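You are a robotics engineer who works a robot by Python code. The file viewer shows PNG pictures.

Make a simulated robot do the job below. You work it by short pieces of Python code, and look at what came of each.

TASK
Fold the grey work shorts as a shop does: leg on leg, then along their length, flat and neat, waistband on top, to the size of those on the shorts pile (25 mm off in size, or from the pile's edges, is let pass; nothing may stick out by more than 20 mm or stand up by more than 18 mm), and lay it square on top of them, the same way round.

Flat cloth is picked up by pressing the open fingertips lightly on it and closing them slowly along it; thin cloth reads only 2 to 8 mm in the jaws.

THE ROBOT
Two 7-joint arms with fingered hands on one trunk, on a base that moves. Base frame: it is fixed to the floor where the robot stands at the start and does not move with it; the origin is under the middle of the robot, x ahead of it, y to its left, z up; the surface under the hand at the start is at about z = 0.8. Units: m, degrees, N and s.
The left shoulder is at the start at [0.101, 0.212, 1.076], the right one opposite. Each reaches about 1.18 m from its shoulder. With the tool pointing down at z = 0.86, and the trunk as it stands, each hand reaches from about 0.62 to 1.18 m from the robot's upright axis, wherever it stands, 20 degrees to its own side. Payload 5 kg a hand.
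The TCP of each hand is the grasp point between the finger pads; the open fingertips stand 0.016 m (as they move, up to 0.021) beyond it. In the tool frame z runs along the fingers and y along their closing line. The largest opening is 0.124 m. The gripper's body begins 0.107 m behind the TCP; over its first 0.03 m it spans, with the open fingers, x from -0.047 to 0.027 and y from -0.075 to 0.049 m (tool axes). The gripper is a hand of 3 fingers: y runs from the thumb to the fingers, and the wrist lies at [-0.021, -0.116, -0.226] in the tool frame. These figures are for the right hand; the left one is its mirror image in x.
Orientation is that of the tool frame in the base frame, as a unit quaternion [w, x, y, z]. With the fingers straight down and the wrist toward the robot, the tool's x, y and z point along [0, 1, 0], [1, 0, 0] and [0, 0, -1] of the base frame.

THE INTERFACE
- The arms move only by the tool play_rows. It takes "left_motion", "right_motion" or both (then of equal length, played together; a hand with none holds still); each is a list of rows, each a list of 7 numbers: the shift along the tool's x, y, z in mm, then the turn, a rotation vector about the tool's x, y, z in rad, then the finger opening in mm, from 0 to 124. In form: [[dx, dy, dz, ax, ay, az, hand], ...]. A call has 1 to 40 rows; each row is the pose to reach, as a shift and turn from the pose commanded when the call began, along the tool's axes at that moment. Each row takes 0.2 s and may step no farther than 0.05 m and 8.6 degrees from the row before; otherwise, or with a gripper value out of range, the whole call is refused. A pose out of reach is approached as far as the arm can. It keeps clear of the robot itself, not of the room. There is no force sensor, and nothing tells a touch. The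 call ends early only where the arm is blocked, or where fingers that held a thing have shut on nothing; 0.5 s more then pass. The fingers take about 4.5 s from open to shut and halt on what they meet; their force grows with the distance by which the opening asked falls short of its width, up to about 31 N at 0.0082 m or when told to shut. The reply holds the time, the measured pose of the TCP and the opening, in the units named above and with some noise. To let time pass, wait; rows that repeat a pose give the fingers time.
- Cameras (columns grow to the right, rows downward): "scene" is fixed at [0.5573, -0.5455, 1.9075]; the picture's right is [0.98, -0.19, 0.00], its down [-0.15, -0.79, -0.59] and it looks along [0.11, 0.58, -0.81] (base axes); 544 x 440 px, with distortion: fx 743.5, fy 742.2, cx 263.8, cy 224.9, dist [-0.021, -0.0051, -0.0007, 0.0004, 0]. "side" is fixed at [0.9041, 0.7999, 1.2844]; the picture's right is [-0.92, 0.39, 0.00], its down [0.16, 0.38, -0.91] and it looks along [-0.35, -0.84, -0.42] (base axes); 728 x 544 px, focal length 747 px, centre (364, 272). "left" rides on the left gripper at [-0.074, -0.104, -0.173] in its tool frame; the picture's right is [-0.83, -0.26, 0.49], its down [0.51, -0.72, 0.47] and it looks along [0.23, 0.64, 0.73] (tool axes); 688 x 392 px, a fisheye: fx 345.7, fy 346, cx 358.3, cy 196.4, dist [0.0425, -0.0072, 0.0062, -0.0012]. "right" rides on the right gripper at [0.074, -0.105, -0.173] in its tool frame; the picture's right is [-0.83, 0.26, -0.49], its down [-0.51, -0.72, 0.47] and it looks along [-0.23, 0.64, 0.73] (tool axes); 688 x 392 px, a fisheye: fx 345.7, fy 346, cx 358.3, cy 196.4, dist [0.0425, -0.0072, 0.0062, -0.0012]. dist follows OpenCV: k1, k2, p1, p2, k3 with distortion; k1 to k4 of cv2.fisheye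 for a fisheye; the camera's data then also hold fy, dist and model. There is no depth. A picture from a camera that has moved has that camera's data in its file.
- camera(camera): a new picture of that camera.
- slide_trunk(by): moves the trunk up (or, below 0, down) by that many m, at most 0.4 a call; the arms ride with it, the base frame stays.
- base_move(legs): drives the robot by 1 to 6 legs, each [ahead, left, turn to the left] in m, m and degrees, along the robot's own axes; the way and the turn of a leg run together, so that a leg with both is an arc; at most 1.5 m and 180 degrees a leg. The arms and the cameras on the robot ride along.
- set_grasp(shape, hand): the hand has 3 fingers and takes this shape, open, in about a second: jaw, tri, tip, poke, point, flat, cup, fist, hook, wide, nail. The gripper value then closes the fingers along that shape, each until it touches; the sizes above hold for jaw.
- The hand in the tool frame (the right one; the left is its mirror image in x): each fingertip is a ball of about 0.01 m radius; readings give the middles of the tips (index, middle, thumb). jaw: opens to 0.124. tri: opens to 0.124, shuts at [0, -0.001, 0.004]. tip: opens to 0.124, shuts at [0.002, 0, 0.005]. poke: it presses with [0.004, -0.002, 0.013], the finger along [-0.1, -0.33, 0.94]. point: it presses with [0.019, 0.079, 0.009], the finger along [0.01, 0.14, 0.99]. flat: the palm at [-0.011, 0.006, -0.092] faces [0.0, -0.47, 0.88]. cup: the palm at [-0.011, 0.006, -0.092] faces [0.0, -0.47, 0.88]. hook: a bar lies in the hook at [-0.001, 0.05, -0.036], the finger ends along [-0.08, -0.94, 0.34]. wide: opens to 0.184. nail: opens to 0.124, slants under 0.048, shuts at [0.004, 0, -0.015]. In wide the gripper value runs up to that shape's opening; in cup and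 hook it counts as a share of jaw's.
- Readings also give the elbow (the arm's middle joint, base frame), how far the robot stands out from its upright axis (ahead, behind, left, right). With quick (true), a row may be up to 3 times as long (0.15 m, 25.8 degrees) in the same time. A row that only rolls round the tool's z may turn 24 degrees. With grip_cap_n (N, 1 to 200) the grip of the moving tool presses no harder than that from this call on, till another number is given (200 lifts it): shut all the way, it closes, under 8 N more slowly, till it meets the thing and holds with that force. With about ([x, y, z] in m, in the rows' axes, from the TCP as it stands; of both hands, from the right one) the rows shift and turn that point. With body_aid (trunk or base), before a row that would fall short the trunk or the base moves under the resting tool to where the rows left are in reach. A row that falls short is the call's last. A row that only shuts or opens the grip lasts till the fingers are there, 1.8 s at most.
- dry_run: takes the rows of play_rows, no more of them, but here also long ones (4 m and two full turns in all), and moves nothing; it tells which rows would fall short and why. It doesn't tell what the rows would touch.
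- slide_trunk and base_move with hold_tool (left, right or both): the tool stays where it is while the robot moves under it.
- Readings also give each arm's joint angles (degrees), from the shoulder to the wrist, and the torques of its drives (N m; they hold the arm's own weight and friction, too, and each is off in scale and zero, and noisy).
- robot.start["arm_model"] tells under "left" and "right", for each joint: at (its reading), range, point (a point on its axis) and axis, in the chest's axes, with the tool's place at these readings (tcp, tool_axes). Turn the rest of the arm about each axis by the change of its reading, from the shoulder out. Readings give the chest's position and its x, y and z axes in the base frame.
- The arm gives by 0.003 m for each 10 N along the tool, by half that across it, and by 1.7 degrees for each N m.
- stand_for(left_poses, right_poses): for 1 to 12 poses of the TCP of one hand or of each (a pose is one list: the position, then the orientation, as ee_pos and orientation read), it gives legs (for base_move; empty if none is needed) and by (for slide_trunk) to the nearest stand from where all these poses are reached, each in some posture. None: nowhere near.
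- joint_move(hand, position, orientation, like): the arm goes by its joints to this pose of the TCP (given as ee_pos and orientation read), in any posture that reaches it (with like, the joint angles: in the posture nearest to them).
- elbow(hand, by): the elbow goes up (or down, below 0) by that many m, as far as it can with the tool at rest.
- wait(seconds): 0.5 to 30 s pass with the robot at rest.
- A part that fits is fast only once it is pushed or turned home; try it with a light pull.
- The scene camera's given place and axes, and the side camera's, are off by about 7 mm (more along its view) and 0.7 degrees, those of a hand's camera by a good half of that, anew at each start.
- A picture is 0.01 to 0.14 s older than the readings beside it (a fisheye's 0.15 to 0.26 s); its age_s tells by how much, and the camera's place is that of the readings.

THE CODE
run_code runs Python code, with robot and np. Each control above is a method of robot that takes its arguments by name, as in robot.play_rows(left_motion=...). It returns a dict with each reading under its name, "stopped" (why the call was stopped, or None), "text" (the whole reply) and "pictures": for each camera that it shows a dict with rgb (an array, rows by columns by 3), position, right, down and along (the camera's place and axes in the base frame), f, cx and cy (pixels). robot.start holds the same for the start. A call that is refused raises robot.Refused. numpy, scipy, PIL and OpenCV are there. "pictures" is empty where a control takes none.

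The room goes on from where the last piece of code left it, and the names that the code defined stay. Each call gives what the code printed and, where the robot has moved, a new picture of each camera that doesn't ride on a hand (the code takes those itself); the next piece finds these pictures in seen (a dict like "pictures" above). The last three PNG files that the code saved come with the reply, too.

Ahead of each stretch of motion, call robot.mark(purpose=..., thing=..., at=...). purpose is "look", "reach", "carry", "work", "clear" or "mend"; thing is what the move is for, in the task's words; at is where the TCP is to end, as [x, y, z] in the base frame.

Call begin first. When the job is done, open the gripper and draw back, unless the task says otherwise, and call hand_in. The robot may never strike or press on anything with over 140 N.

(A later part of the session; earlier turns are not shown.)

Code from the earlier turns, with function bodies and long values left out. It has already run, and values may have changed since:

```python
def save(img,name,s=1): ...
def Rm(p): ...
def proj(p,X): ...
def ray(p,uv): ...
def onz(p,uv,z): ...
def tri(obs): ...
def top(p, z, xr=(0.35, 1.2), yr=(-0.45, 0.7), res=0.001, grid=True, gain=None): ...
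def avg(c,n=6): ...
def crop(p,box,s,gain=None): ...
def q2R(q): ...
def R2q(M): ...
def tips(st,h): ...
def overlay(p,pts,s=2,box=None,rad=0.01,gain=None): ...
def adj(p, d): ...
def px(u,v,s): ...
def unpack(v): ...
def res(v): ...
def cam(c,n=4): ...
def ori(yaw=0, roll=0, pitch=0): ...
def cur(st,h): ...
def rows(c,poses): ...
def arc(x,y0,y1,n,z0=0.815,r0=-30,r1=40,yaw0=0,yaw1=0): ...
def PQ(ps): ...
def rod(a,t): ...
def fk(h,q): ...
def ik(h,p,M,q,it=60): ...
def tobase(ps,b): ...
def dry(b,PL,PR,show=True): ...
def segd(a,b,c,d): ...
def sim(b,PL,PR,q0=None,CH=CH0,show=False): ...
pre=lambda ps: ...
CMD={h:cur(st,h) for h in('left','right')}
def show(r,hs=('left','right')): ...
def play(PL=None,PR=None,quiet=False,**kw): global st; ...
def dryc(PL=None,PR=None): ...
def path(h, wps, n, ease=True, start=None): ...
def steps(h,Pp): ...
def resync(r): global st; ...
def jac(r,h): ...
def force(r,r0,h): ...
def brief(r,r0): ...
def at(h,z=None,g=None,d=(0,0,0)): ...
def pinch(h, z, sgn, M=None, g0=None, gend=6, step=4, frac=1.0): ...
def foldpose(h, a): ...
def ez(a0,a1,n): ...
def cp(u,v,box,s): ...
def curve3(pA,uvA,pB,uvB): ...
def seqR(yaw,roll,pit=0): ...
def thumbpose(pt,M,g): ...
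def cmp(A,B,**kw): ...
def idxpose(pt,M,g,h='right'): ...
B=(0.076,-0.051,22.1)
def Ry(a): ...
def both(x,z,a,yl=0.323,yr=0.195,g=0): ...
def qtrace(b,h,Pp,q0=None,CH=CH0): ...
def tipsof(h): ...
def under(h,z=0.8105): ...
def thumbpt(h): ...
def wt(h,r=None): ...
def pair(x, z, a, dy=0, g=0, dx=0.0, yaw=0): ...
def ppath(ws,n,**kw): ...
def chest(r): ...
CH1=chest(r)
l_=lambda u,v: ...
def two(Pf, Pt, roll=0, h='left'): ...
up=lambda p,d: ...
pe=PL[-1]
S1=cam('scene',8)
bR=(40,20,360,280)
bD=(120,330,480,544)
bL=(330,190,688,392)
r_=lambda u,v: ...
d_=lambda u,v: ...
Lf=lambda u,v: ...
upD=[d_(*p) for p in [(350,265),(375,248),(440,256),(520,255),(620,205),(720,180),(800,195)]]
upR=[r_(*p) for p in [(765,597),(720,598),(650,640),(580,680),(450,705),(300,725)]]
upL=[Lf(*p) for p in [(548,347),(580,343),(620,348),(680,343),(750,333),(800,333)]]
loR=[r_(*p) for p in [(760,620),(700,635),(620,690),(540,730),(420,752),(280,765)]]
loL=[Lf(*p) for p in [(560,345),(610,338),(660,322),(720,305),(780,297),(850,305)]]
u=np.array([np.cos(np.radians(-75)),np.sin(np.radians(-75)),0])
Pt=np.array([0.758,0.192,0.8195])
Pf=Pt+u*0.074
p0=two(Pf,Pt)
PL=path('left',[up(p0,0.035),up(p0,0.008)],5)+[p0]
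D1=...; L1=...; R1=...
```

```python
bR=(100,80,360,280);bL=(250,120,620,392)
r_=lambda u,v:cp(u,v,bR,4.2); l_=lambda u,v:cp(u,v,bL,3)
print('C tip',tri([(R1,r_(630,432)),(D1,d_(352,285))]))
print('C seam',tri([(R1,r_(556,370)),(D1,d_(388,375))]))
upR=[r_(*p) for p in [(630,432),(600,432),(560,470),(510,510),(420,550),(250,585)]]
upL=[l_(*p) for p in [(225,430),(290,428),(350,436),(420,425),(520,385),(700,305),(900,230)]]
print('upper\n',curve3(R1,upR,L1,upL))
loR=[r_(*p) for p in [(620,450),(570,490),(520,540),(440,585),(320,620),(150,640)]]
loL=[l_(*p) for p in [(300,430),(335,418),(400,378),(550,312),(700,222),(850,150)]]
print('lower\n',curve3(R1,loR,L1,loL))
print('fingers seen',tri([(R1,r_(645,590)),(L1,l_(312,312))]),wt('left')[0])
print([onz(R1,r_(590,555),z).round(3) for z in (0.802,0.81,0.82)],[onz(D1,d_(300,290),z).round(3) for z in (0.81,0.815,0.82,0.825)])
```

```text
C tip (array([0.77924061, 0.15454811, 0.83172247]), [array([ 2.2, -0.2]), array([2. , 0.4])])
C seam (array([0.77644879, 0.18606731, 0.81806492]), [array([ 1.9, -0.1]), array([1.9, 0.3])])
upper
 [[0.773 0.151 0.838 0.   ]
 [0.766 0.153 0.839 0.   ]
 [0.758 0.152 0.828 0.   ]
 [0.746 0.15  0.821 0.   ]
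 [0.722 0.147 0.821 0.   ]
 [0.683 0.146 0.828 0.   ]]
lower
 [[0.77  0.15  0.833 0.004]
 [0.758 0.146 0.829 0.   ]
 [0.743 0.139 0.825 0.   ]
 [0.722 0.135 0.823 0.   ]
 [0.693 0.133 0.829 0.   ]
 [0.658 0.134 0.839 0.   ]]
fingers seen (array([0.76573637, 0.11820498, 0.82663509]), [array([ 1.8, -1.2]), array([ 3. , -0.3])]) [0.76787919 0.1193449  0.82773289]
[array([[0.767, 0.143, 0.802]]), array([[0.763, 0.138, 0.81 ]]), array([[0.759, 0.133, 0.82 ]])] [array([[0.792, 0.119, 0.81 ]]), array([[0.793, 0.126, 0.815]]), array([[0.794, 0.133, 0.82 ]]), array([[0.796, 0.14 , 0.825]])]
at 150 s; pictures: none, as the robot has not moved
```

```python
PL=[]
ss=list(np.arange(0.070,0.026,-0.004))
for i,s in enumerate(ss):
    a=np.radians(-75-7*min(1,(i+1)/4));u=np.array([np.cos(a),np.sin(a),0])
    Pf=Pt+u*s;Pf[2]=0.8222-0.0008*i/len(ss)
    PL.append(two(Pf,Pt+[0,0,0.0003]))
pe=PL[-1];print(pe[2])
PL+=[(pe[0]+[0,0.002,d],pe[1],0) for d in (0,0,0.001,0.003,0.006)]
if dryc(PL):
    r=play(PL,grip_cap_n=7);print(wt('left'))
    _=cam('left',1)
    R1=cam('right',6);L1=cam('left',4)
    D1=cam('side',8);save(crop(D1,(120,330,480,544),3.2,gain=(40,1.9)),'d.png')
    save(crop(R1,(100,80,360,280),4.2,gain=(35,2.2)),'r.png');save(crop(L1,(250,120,620,392),3,gain=(35,2.4)),'l.png')
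```

```text
5.0533640395588195
dry: every row is in reach
t 154.1 stopped None base [0.0759, -0.0513, 22.1] chest [0.135, -0.0243, 1.1995]
left [0.7597 0.1804 0.8317] err mm [-0.  -1.2  1.1] deg [-0.  0.  0.] open 0.0177 elbow [0.362, 0.5161, 1.01]
   tips [[-0.0087, 0.0144, 0.0038], [0.0139, 0.0179, 0.004], [-0.0017, -0.0131, 0.0022]] q [94.5, 29.3, -68.6, 86.6, 102.6, -69.4, -56.8] tau [43.16, 5.52, 18.6, 4.32, 0.94, 0.44, -0.19]
right [0.7598 0.0199 0.9306] err mm [-0.2 -0.1  0.6] deg [-0.1 -0.2 -0. ] open 0.0393 elbow [0.598, -0.513, 1.2622]
   tips [[0.009, 0.0293, 0.0056], [-0.0163, 0.0284, 0.0048], [0.0, -0.03, 0.0029]] q [142.8, 63.5, -122.4, 128.5, -127.6, 46.3, -112.4] tau [37.18, -1.29, 15.68, -0.38, -0.58, 0.07, -0.11]
[[0.75314778 0.16457223 0.82969005]
 [0.77601503 0.16426867 0.82990559]
 [0.75623391 0.19277063 0.8279193 ]]
at 154 s; pictures: scene, side, d.png, r.png, l.png
```

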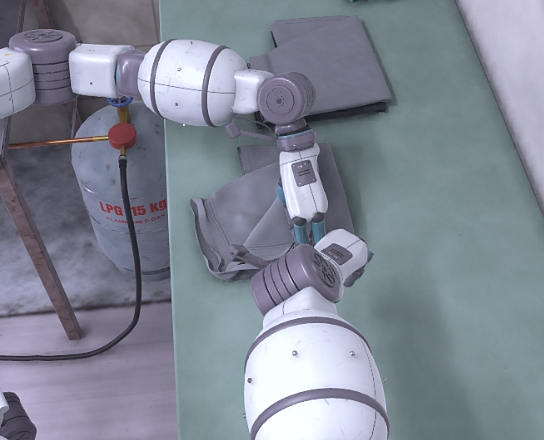

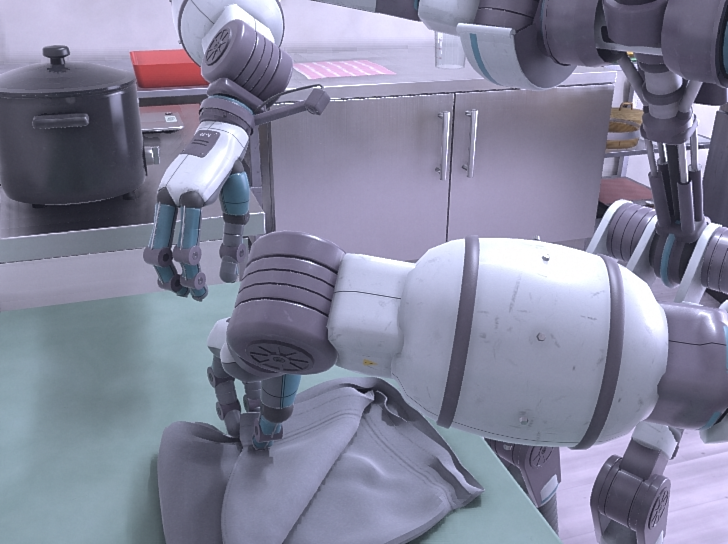

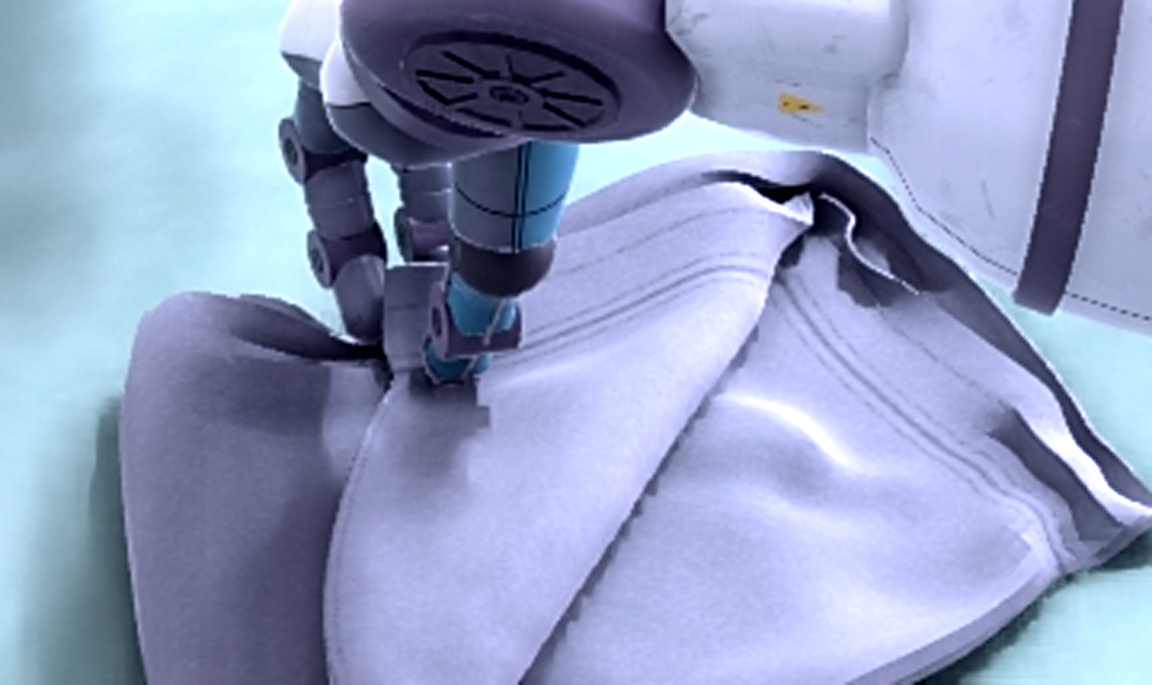

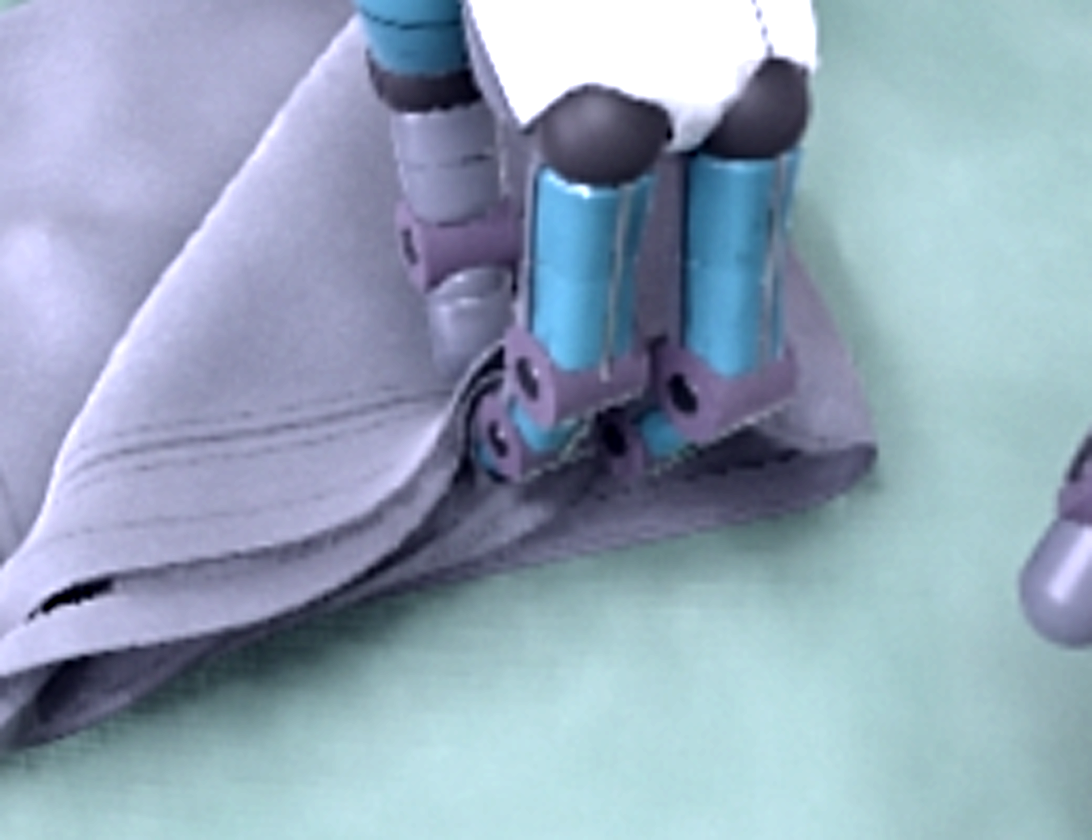

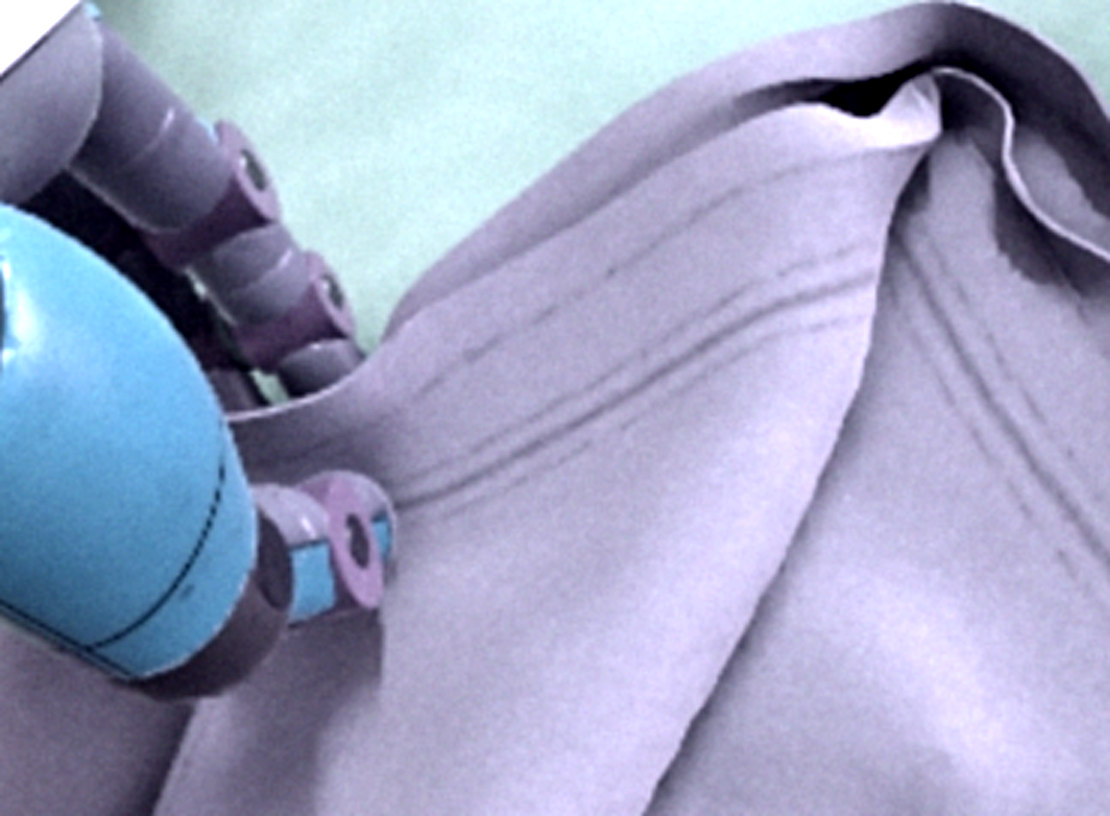

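```python
pc,Mc=CMD['left']
PL=[(pc+[0,0,d],Mc,0) for d in (0.003,0.007,0.012,0.018,0.022)]
r=play(PL);print(wt('left'))
_=cam('left',1)
R1=cam('right',6);L1=cam('left',4)
D1=cam('side',8);save(crop(D1,(120,330,480,544),3.2,gain=(40,1.9)),'d.png')
save(crop(R1,(100,80,360,280),4.2,gain=(35,2.2)),'r.png');save(crop(L1,(250,120,620,392),3,gain=(35,2.4)),'l.png')
```

```text
t 155.7 stopped None base [0.0759, -0.0513, 22.1] chest [0.1351, -0.0242, 1.1999]
left [0.7591 0.1811 0.8535] err mm [-0.6 -0.5  0.9] deg [-0.  0.  0.] open 0.0094 elbow [0.3649, 0.519, 1.022]
   tips [[-0.0092, 0.0112, 0.0039], [0.0159, 0.0112, 0.0039], [-0.0009, -0.0107, 0.0021]] q [96.0, 29.6, -68.5, 87.4, 103.4, -70.1, -55.5] tau [43.53, 4.22, 19.06, 4.84, 1.09, 0.71, -0.14]
right [0.7598 0.02   0.9305] err mm [-0.2 -0.   0.5] deg [-0.1 -0.2 -0. ] open 0.0393 elbow [0.598, -0.513, 1.2622]
   tips [[0.009, 0.0293, 0.0056], [-0.0163, 0.0284, 0.0048], [0.0, -0.03, 0.0029]] q [142.7, 63.5, -122.4, 128.5, -127.7, 46.3, -112.4] tau [38.33, -1.79, 14.96, -0.49, -0.6, -0.12, -0.04]
[[0.75160998 0.16833508 0.8510007 ]
 [0.77646336 0.17184498 0.85098635]
 [0.75675767 0.19123594 0.85011088]]
at 156 s; pictures: scene, side, d.png, r.png, l.png
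```

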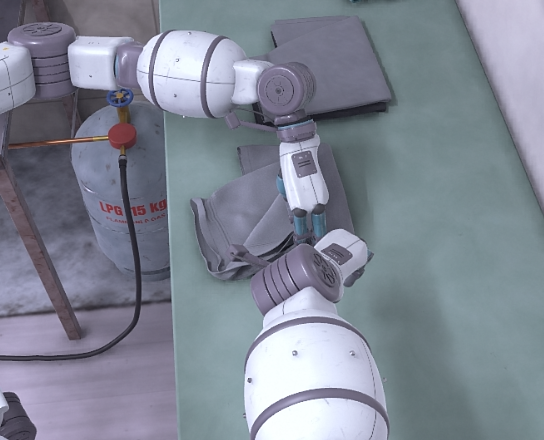

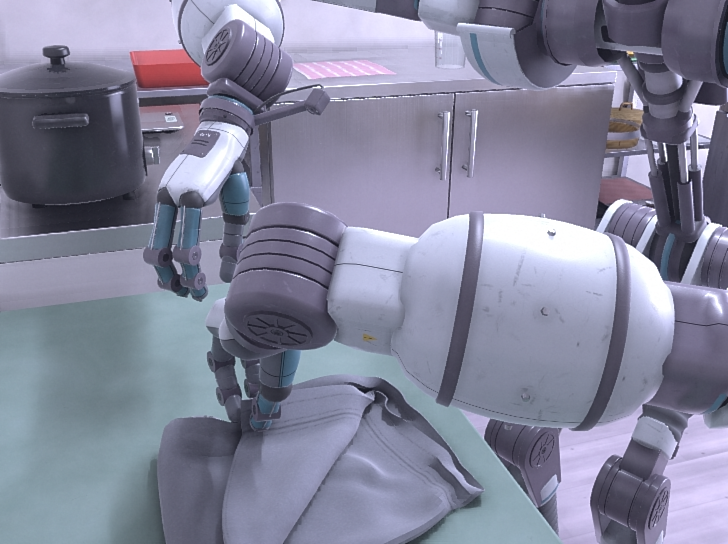

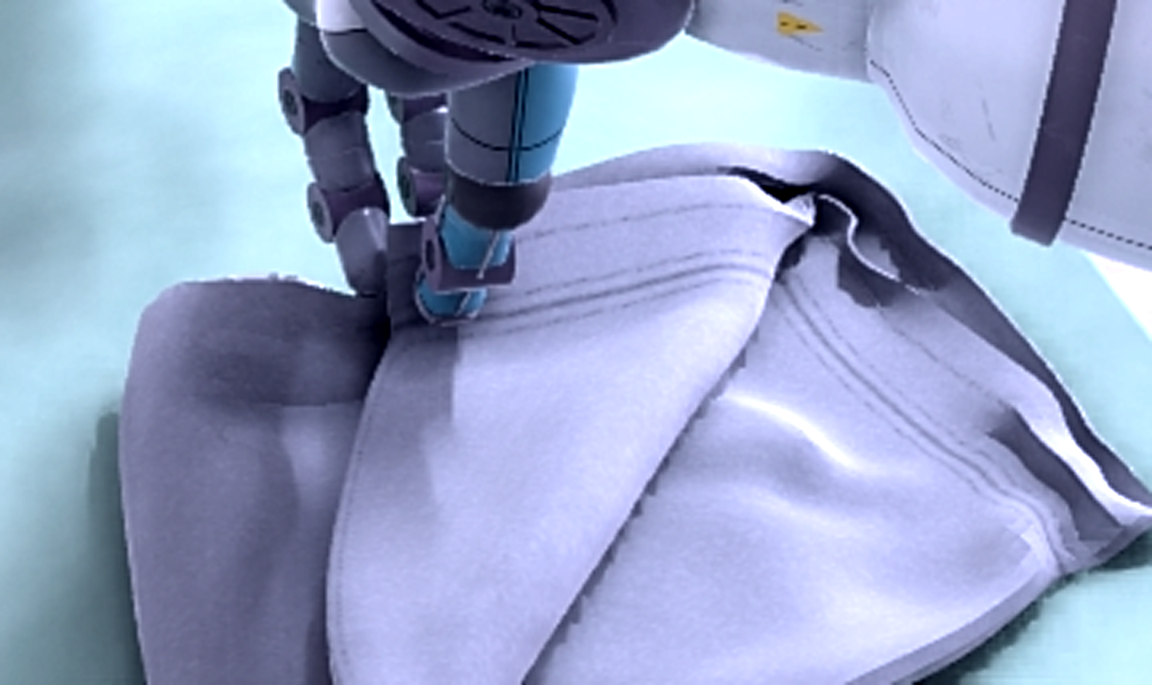

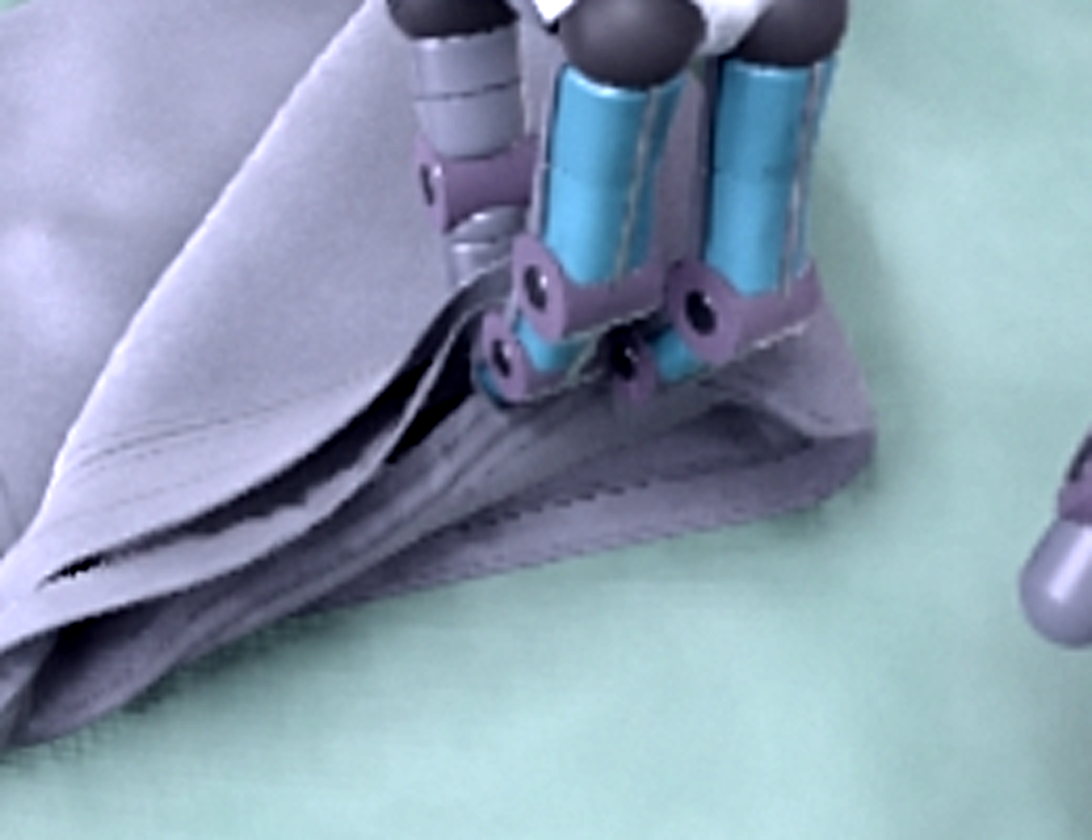

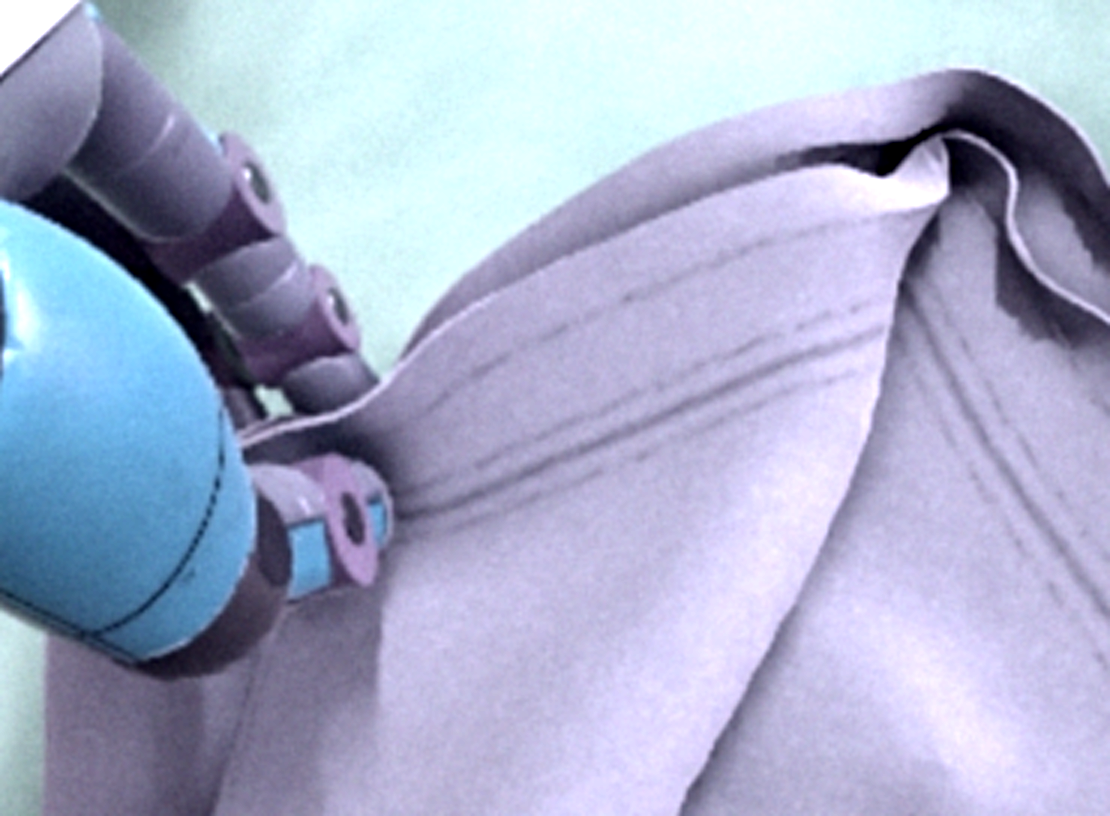

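```python
u=np.array([np.cos(np.radians(-82)),np.sin(np.radians(-82)),0])
Pt=np.array([0.7575,0.192,0.820])
def tf(s,z,dz=0): 
    Pf=Pt+u*s;Pf[2]=z+dz;return two(Pf,Pt+[0,0,dz])
PL=[(pc+[0,0,d],Mc,0) for d in (0.012,0.002)]+[(pc+[0,-0.002,-0.0055],Mc,0)]
PL+=[tf(0.031,0.8225),tf(0.037,0.824),tf(0.041,0.827),tf(0.042,0.831),tf(0.039,0.834)]
print([round(p[2],1) for p in PL],steps('left',PL))
if dryc(PL):
    r=play(PL,grip_cap_n=10);print(wt('left'))
    _=cam('left',1)
    R1=cam('right',6);L1=cam('left',4)
    D1=cam('side',8);save(crop(D1,(120,330,480,544),3.2,gain=(40,1.9)),'d.png')
    save(crop(R1,(100,80,360,280),4.2,gain=(35,2.2)),'r.png');save(crop(L1,(250,120,620,392),3,gain=(35,2.4)),'l.png')
```

```text
[0, 0, 0, 10.1, 16.2, 20.6, 22.4, 20.4] (np.float64(0.01), np.float64(5.2))
dry: every row is in reach
t 157.8 stopped None base [0.0759, -0.0513, 22.1] chest [0.1345, -0.0247, 1.2008]
left [0.7591 0.1726 0.8338] err mm [-0.9 -1.5  3.1] deg [-0.  -0.1 -0.2] open 0.0223 elbow [0.3372, 0.5121, 0.971]
   tips [[-0.0082, 0.0202, 0.0051], [0.0159, 0.0198, 0.005], [-0.0002, -0.0209, 0.0029]] q [87.7, 29.8, -61.9, 83.9, 113.2, -67.2, -67.2] tau [40.02, 7.73, 16.38, 5.21, 0.68, 0.04, -0.2]
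right [0.7595 0.0198 0.9308] err mm [-0.5 -0.2  0.8] deg [-0.1 -0.2 -0. ] open 0.0393 elbow [0.5981, -0.5128, 1.263]
   tips [[0.009, 0.0293, 0.0056], [-0.0163, 0.0284, 0.0048], [0.0, -0.03, 0.0029]] q [142.6, 63.5, -122.5, 128.5, -127.8, 46.3, -112.3] tau [37.34, -2.73, 15.68, -0.5, -0.5, 0.0, 0.03]
[[0.75378938 0.1510257  0.83656346]
 [0.7776081  0.15472008 0.83655839]
 [0.75642291 0.1907253  0.82333259]]
at 158 s; pictures: scene, side, d.png, r.png, l.png
```

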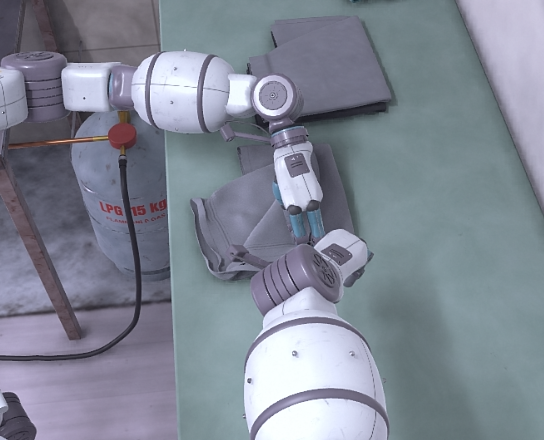

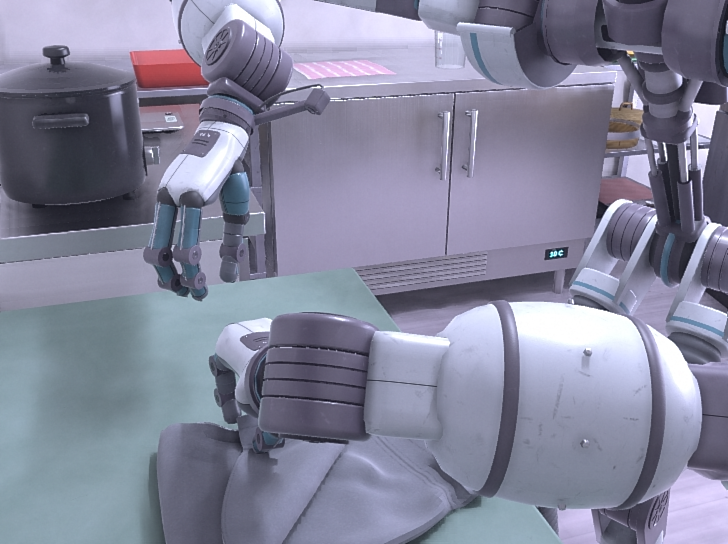

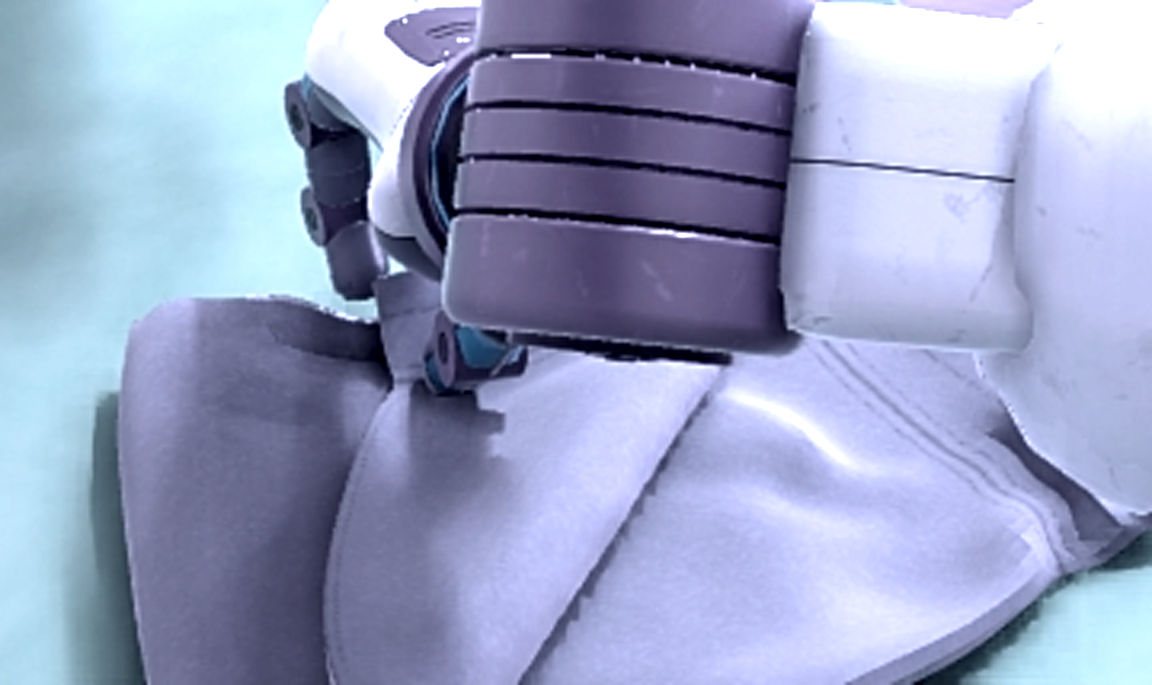

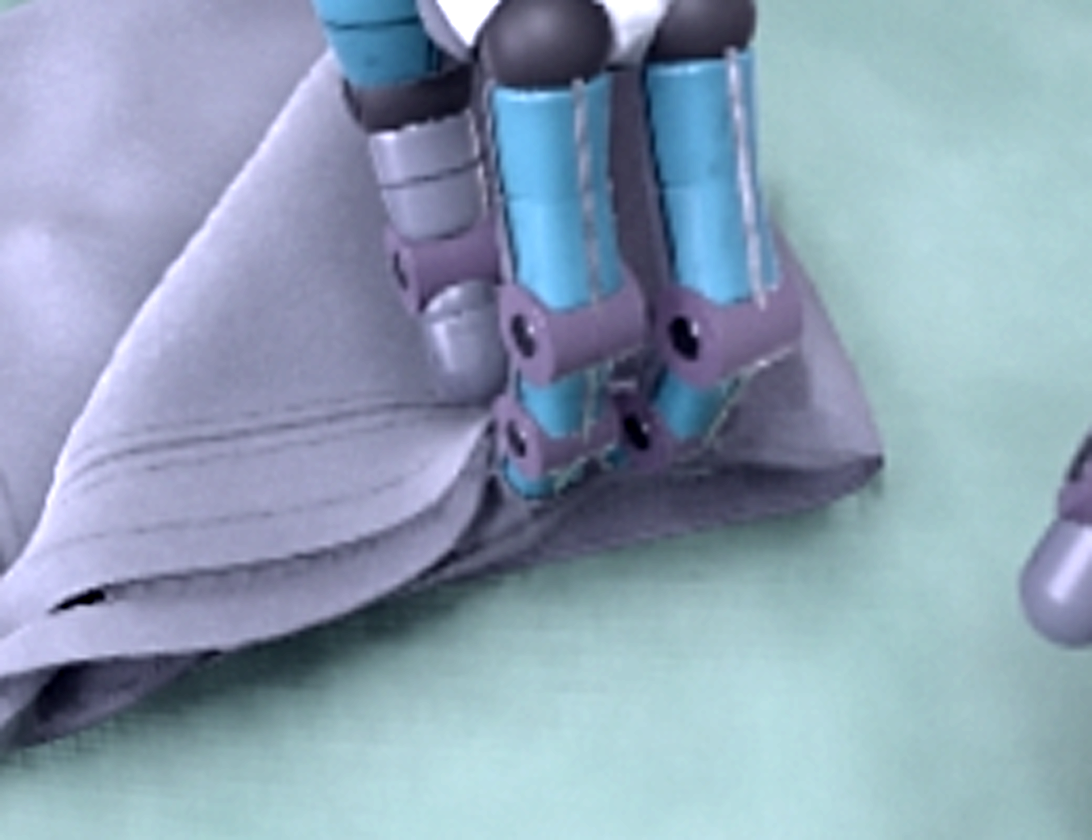

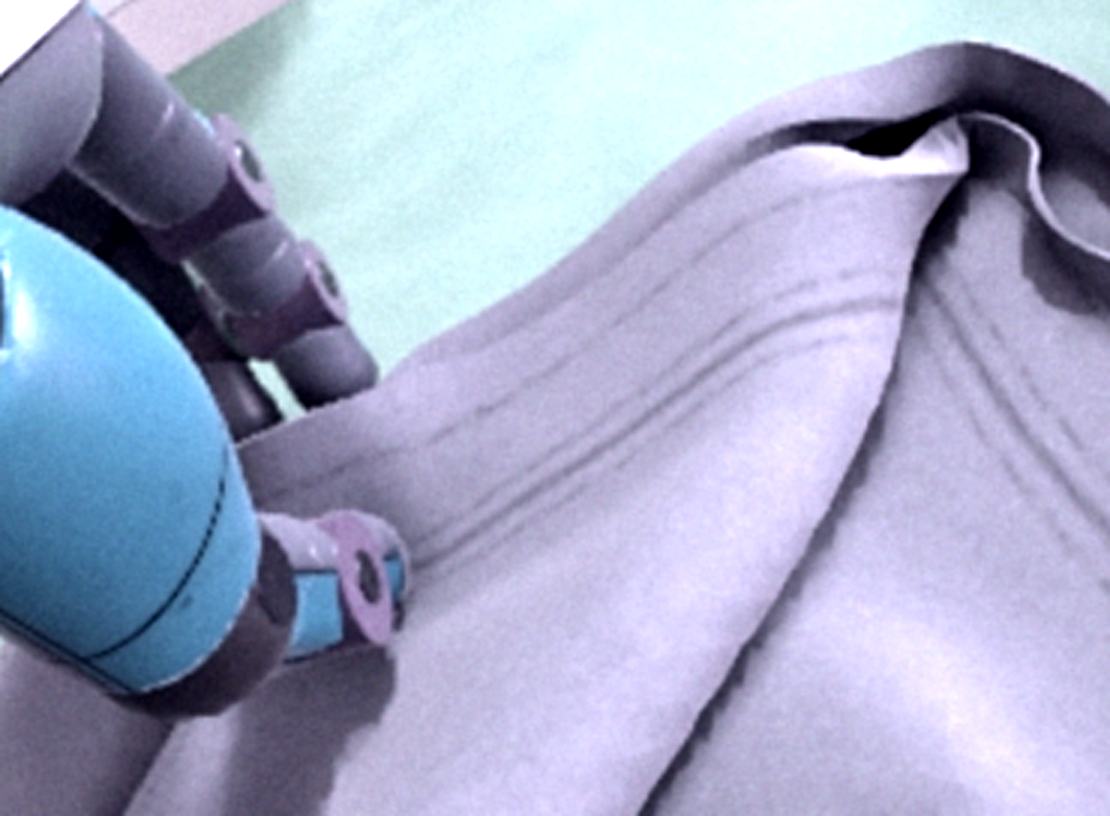

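```python
PL=[tf(0.035,0.8332),tf(0.031,0.8326),tf(0.027,0.832),tf(0.024,0.831)]
pe=PL[-1];print([round(p[2],1) for p in PL])
PL+=[(pe[0]+[0,0.002,d],pe[1],0) for d in (0,0.001,0.002,0.003,0.008,0.016,0.026)]
if dryc(PL):
    r=play(PL);print(wt('left'))
    _=cam('left',1)
    R1=cam('right',6);L1=cam('left',4)
    D1=cam('side',8);save(crop(D1,(120,330,480,544),3.2,gain=(40,1.9)),'d.png')
    save(crop(R1,(100,80,360,280),4.2,gain=(35,2.2)),'r.png');save(crop(L1,(250,120,620,392),3,gain=(35,2.4)),'l.png')
```

```text
[16.4, 12.5, 8.5, 5.4]
dry: every row is in reach
t 160.6 stopped None base [0.0759, -0.0513, 22.1] chest [0.1349, -0.0244, 1.2]
left [0.758  0.1838 0.8566] err mm [-0.9 -0.1  1.6] deg [-0.1  0.  -0.2] open 0.0032 elbow [0.3269, 0.516, 0.9641]
   tips [[-0.0084, 0.0091, 0.0052], [0.0146, 0.0087, 0.0038], [0.0004, -0.0098, 0.0028]] q [86.3, 30.7, -58.4, 83.1, 118.7, -68.4, -70.4] tau [42.24, 6.32, 18.07, 6.43, 1.76, 0.4, -0.15]
right [0.7598 0.0199 0.9305] err mm [-0.2 -0.1  0.5] deg [-0.1 -0.2 -0. ] open 0.0393 elbow [0.5978, -0.513, 1.262]
   tips [[0.009, 0.0293, 0.0056], [-0.0163, 0.0284, 0.0048], [0.0, -0.03, 0.0029]] q [142.7, 63.5, -122.4, 128.5, -127.7, 46.3, -112.4] tau [37.07, -1.33, 15.84, 0.95, -0.59, 0.0, -0.02]
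[[0.75109699 0.17228236 0.85628017]
 [0.77374881 0.17639993 0.85731002]
 [0.75739521 0.19112923 0.849532  ]]
at 161 s; pictures: scene, side, d.png, r.png, l.png
```

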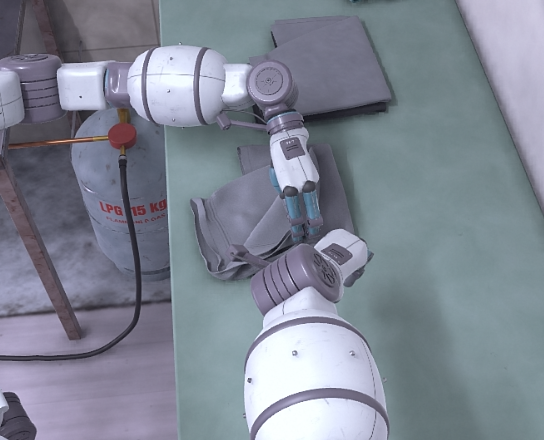

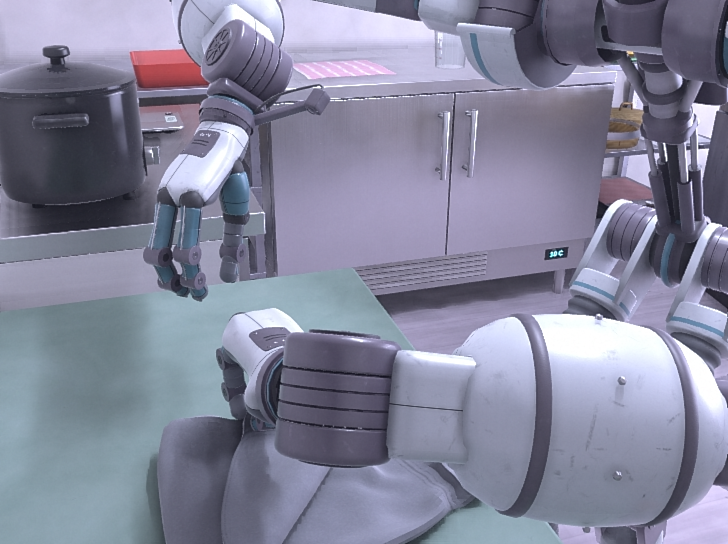

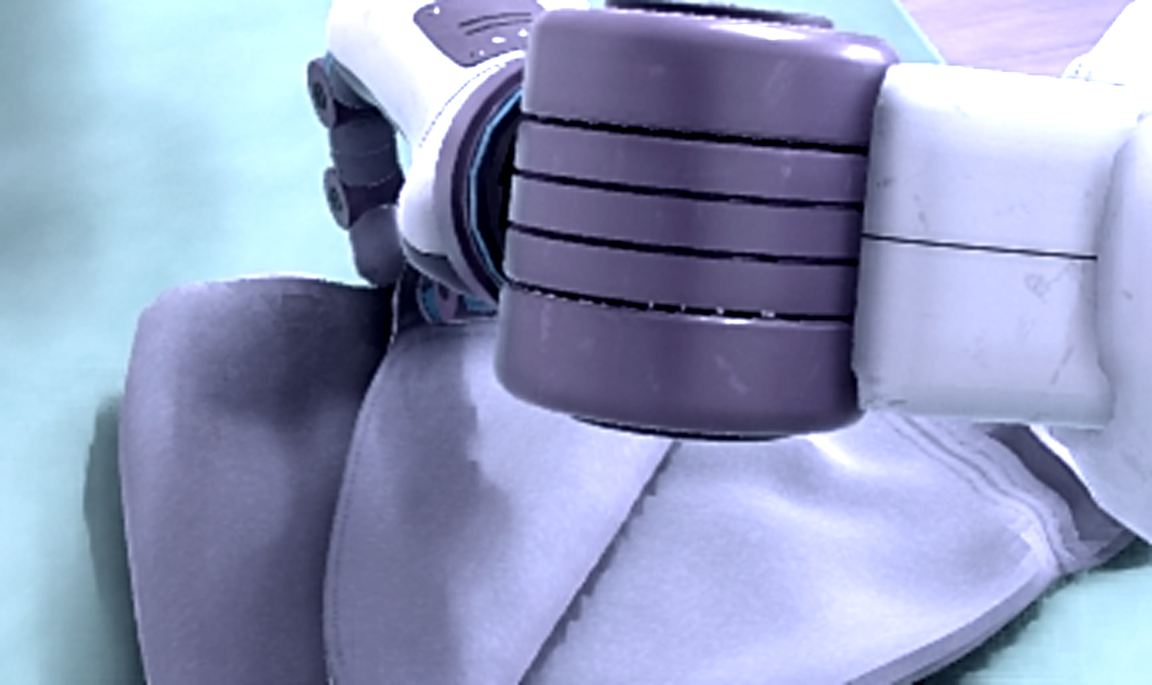

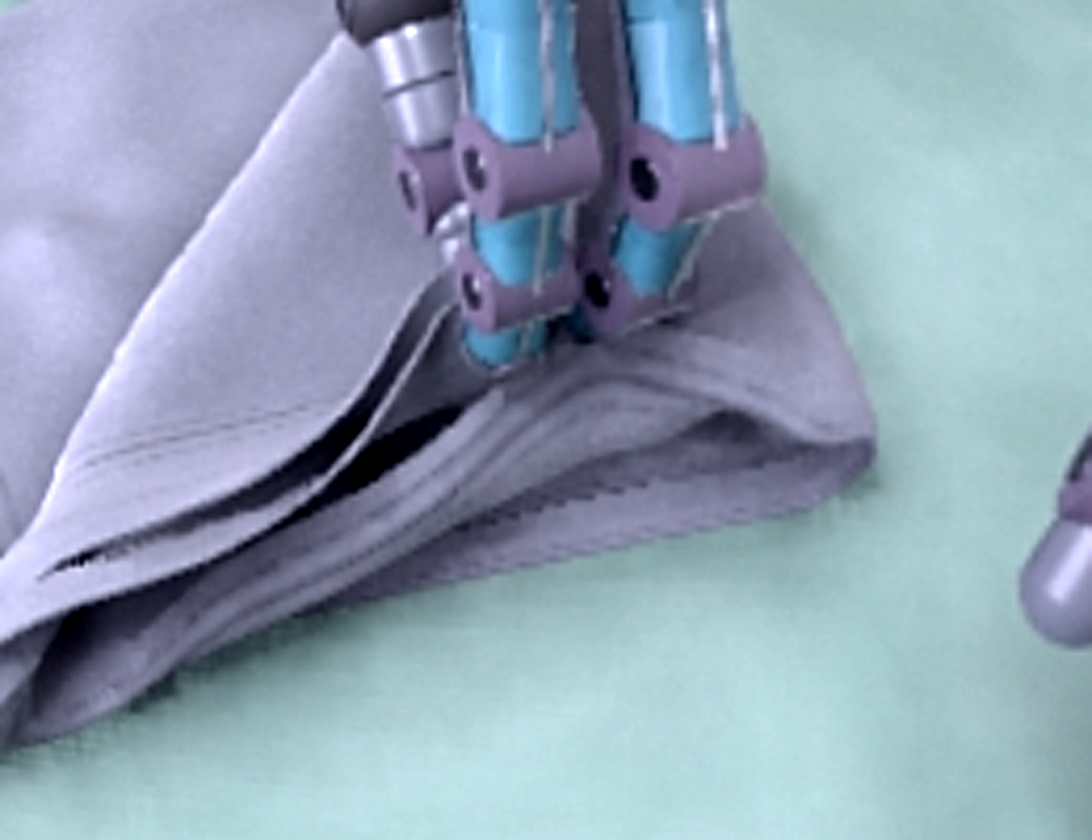

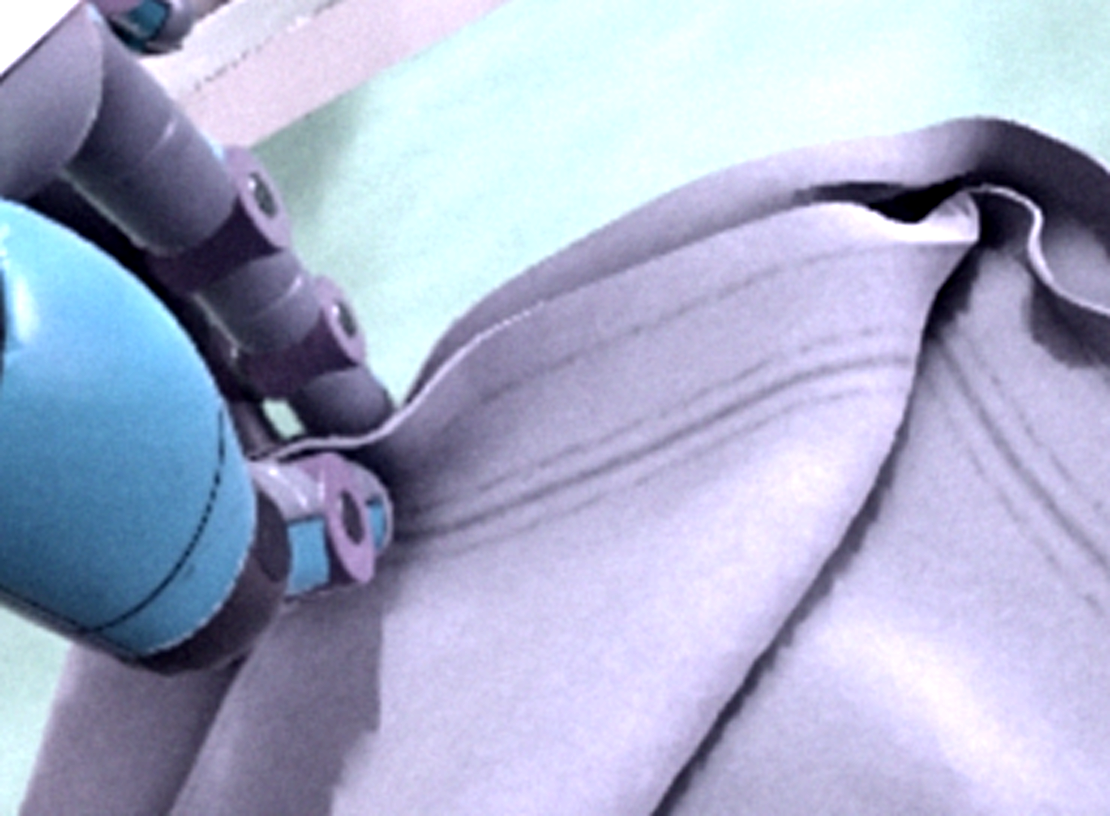

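```python
def caps(h,ps):
    p,M,g=ps;sg=1 if h=='right' else -1;a=g/2000
    C=[]
    for x in (0.009,-0.016):
        pts=[(x,a+0.0105,0.005),(x,a*0.95+0.027,-0.016),(x,a*0.6+0.048,-0.05),(x,0.035,-0.11)]
        C+=[(pts[i],pts[i+1],0.013) for i in range(3)]
    pts=[(0,-a-0.0105,0.003),(0,-a*0.9-0.03,-0.018),(0,-a*0.5-0.048,-0.055),(0,-0.052,-0.11)]
    C+=[(pts[i],pts[i+1],r_) for i,r_ in zip(range(3),(0.012,0.015,0.022))]
    C+=[((-0.008,0.02,-0.115),(-0.015,-0.07,-0.19),0.034),((-0.021,-0.116,-0.226),(-0.021,-0.116,-0.227),0.062),((0.074,-0.105,-0.175),(0.03,-0.11,-0.21),0.02)]
    S=np.array([sg,1,1]);return [(p+M@(S*np.array(a_)),p+M@(S*np.array(b_)),r_) for a_,b_,r_ in C]
def gap(pl,pr):
    return min((segd(a[0],a[1],b[0],b[1])-a[2]-b[2],i,j) for i,a in enumerate(caps('left',pl)) for j,b in enumerate(caps('right',pr)))
print('check earlier pair',gap(*pair(1.0,0.9,0)))
for yaw,roll,pit,x in [(50,-10,10,0.825),(50,-10,20,0.825),(40,-15,10,0.825),(50,-15,15,0.835),(55,-10,15,0.83)]:
    pr=(np.array([x,0.15,0.826]),ori(yaw,roll,pit),4)
    print(yaw,roll,pit,x,np.round(gap(at('left'),pr),3),sim(B,[at('left')],[pr],CH=CH1))
```

```text
check earlier pair (np.float64(0.029323710295398684), 11, 11)
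50 -10 10 0.825 [0.033 4.    9.   ] Lerr 0.000 Lmarg 40 Rerr 0.000 Rmarg 36 dist 0.08
50 -10 20 0.825 [0.03 4.   9.  ] Lerr 0.000 Lmarg 40 Rerr 0.000 Rmarg 20 dist 0.08
40 -15 10 0.825 [0.03 3.   7.  ] Lerr 0.000 Lmarg 40 Rerr 0.000 Rmarg 28 dist 0.08
50 -15 15 0.835 [0.04 3.   7.  ] Lerr 0.000 Lmarg 40 Rerr 0.000 Rmarg 34 dist 0.09
55 -10 15 0.83 [0.035 3.    0.   ] Lerr 0.000 Lmarg 40 Rerr 0.000 Rmarg 35 dist 0.08
at 161 s; pictures: none, as the robot has not moved
```

```python
MRp=ori(50,-10,8)
robot.mark(purpose='mend',thing='right edge of the grey work shorts (hold it down)',at=[0.82,0.156,0.824])
PR=path('right',[((0.815,0.11,0.905),ori(47,-10,8),10),((0.822,0.168,0.868),MRp,2),((0.821,0.162,0.84),MRp,2)],9)+[(np.array([0.82,0.158,0.83]),MRp,2),(np.array([0.82,0.156,0.823]),MRp,2)]
PL=[at('left')]*len(PR)
print(min(gap(a,b) for a,b in zip(PL,PR)),steps('right',PR))
if dryc(PL,PR):
    r=play(PL,PR,grip_cap_n=3);print(wt('left'),wt('right'))
    _=cam('left',1)
    R1=cam('right',6);L1=cam('left',4)
    D1=cam('side',8);save(crop(D1,(120,330,480,544),3.2,gain=(40,1.9)),'d.png')
    save(crop(R1,(0,60,460,392),2.6,gain=(35,2.0)),'r.png');save(crop(L1,(250,120,620,392),3,gain=(35,2.4)),'l.png')
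```

```text
(np.float64(0.010474812723872934), 4, 7) (np.float64(0.035), np.float64(2.8))
dry: every row is in reach
t 163.4 stopped None base [0.0759, -0.0513, 22.1] chest [0.1347, -0.0244, 1.1996]
left [0.758  0.1836 0.8567] err mm [-0.9 -0.3  1.7] deg [-0.1  0.  -0.2] open 0.0002 elbow [0.3279, 0.517, 0.965]
   tips [[-0.0081, 0.009, 0.0048], [0.0149, 0.0082, 0.0042], [-0.0002, -0.0106, 0.0031]] q [86.5, 30.8, -58.7, 83.1, 119.0, -68.2, -70.5] tau [42.07, 6.08, 17.93, 6.32, 1.67, 0.39, -0.14]
right [0.8198 0.1562 0.8253] err mm [-0.2  0.2  2.3] deg [-0.  -0.1  0.1] open 0.0039 elbow [0.6781, -0.3839, 1.2101]
   tips [[0.009, 0.0079, 0.0039], [-0.0158, 0.0105, 0.0042], [-0.0003, -0.0107, 0.0027]] q [126.8, 46.4, -118.7, 106.9, -130.2, 26.8, -116.1] tau [46.1, 2.2, 14.24, 0.25, -0.31, -0.05, 0.03]
[[0.75135709 0.17239636 0.85668635]
 [0.77401111 0.1764923  0.85682204]
 [0.7567235  0.19140861 0.84899246]] [[0.81800865 0.16861141 0.82413035]
 [0.83843148 0.15492942 0.81993498]
 [0.81291936 0.14863514 0.8211407 ]]
at 164 s; pictures: scene, side, d.png, r.png, l.png
```

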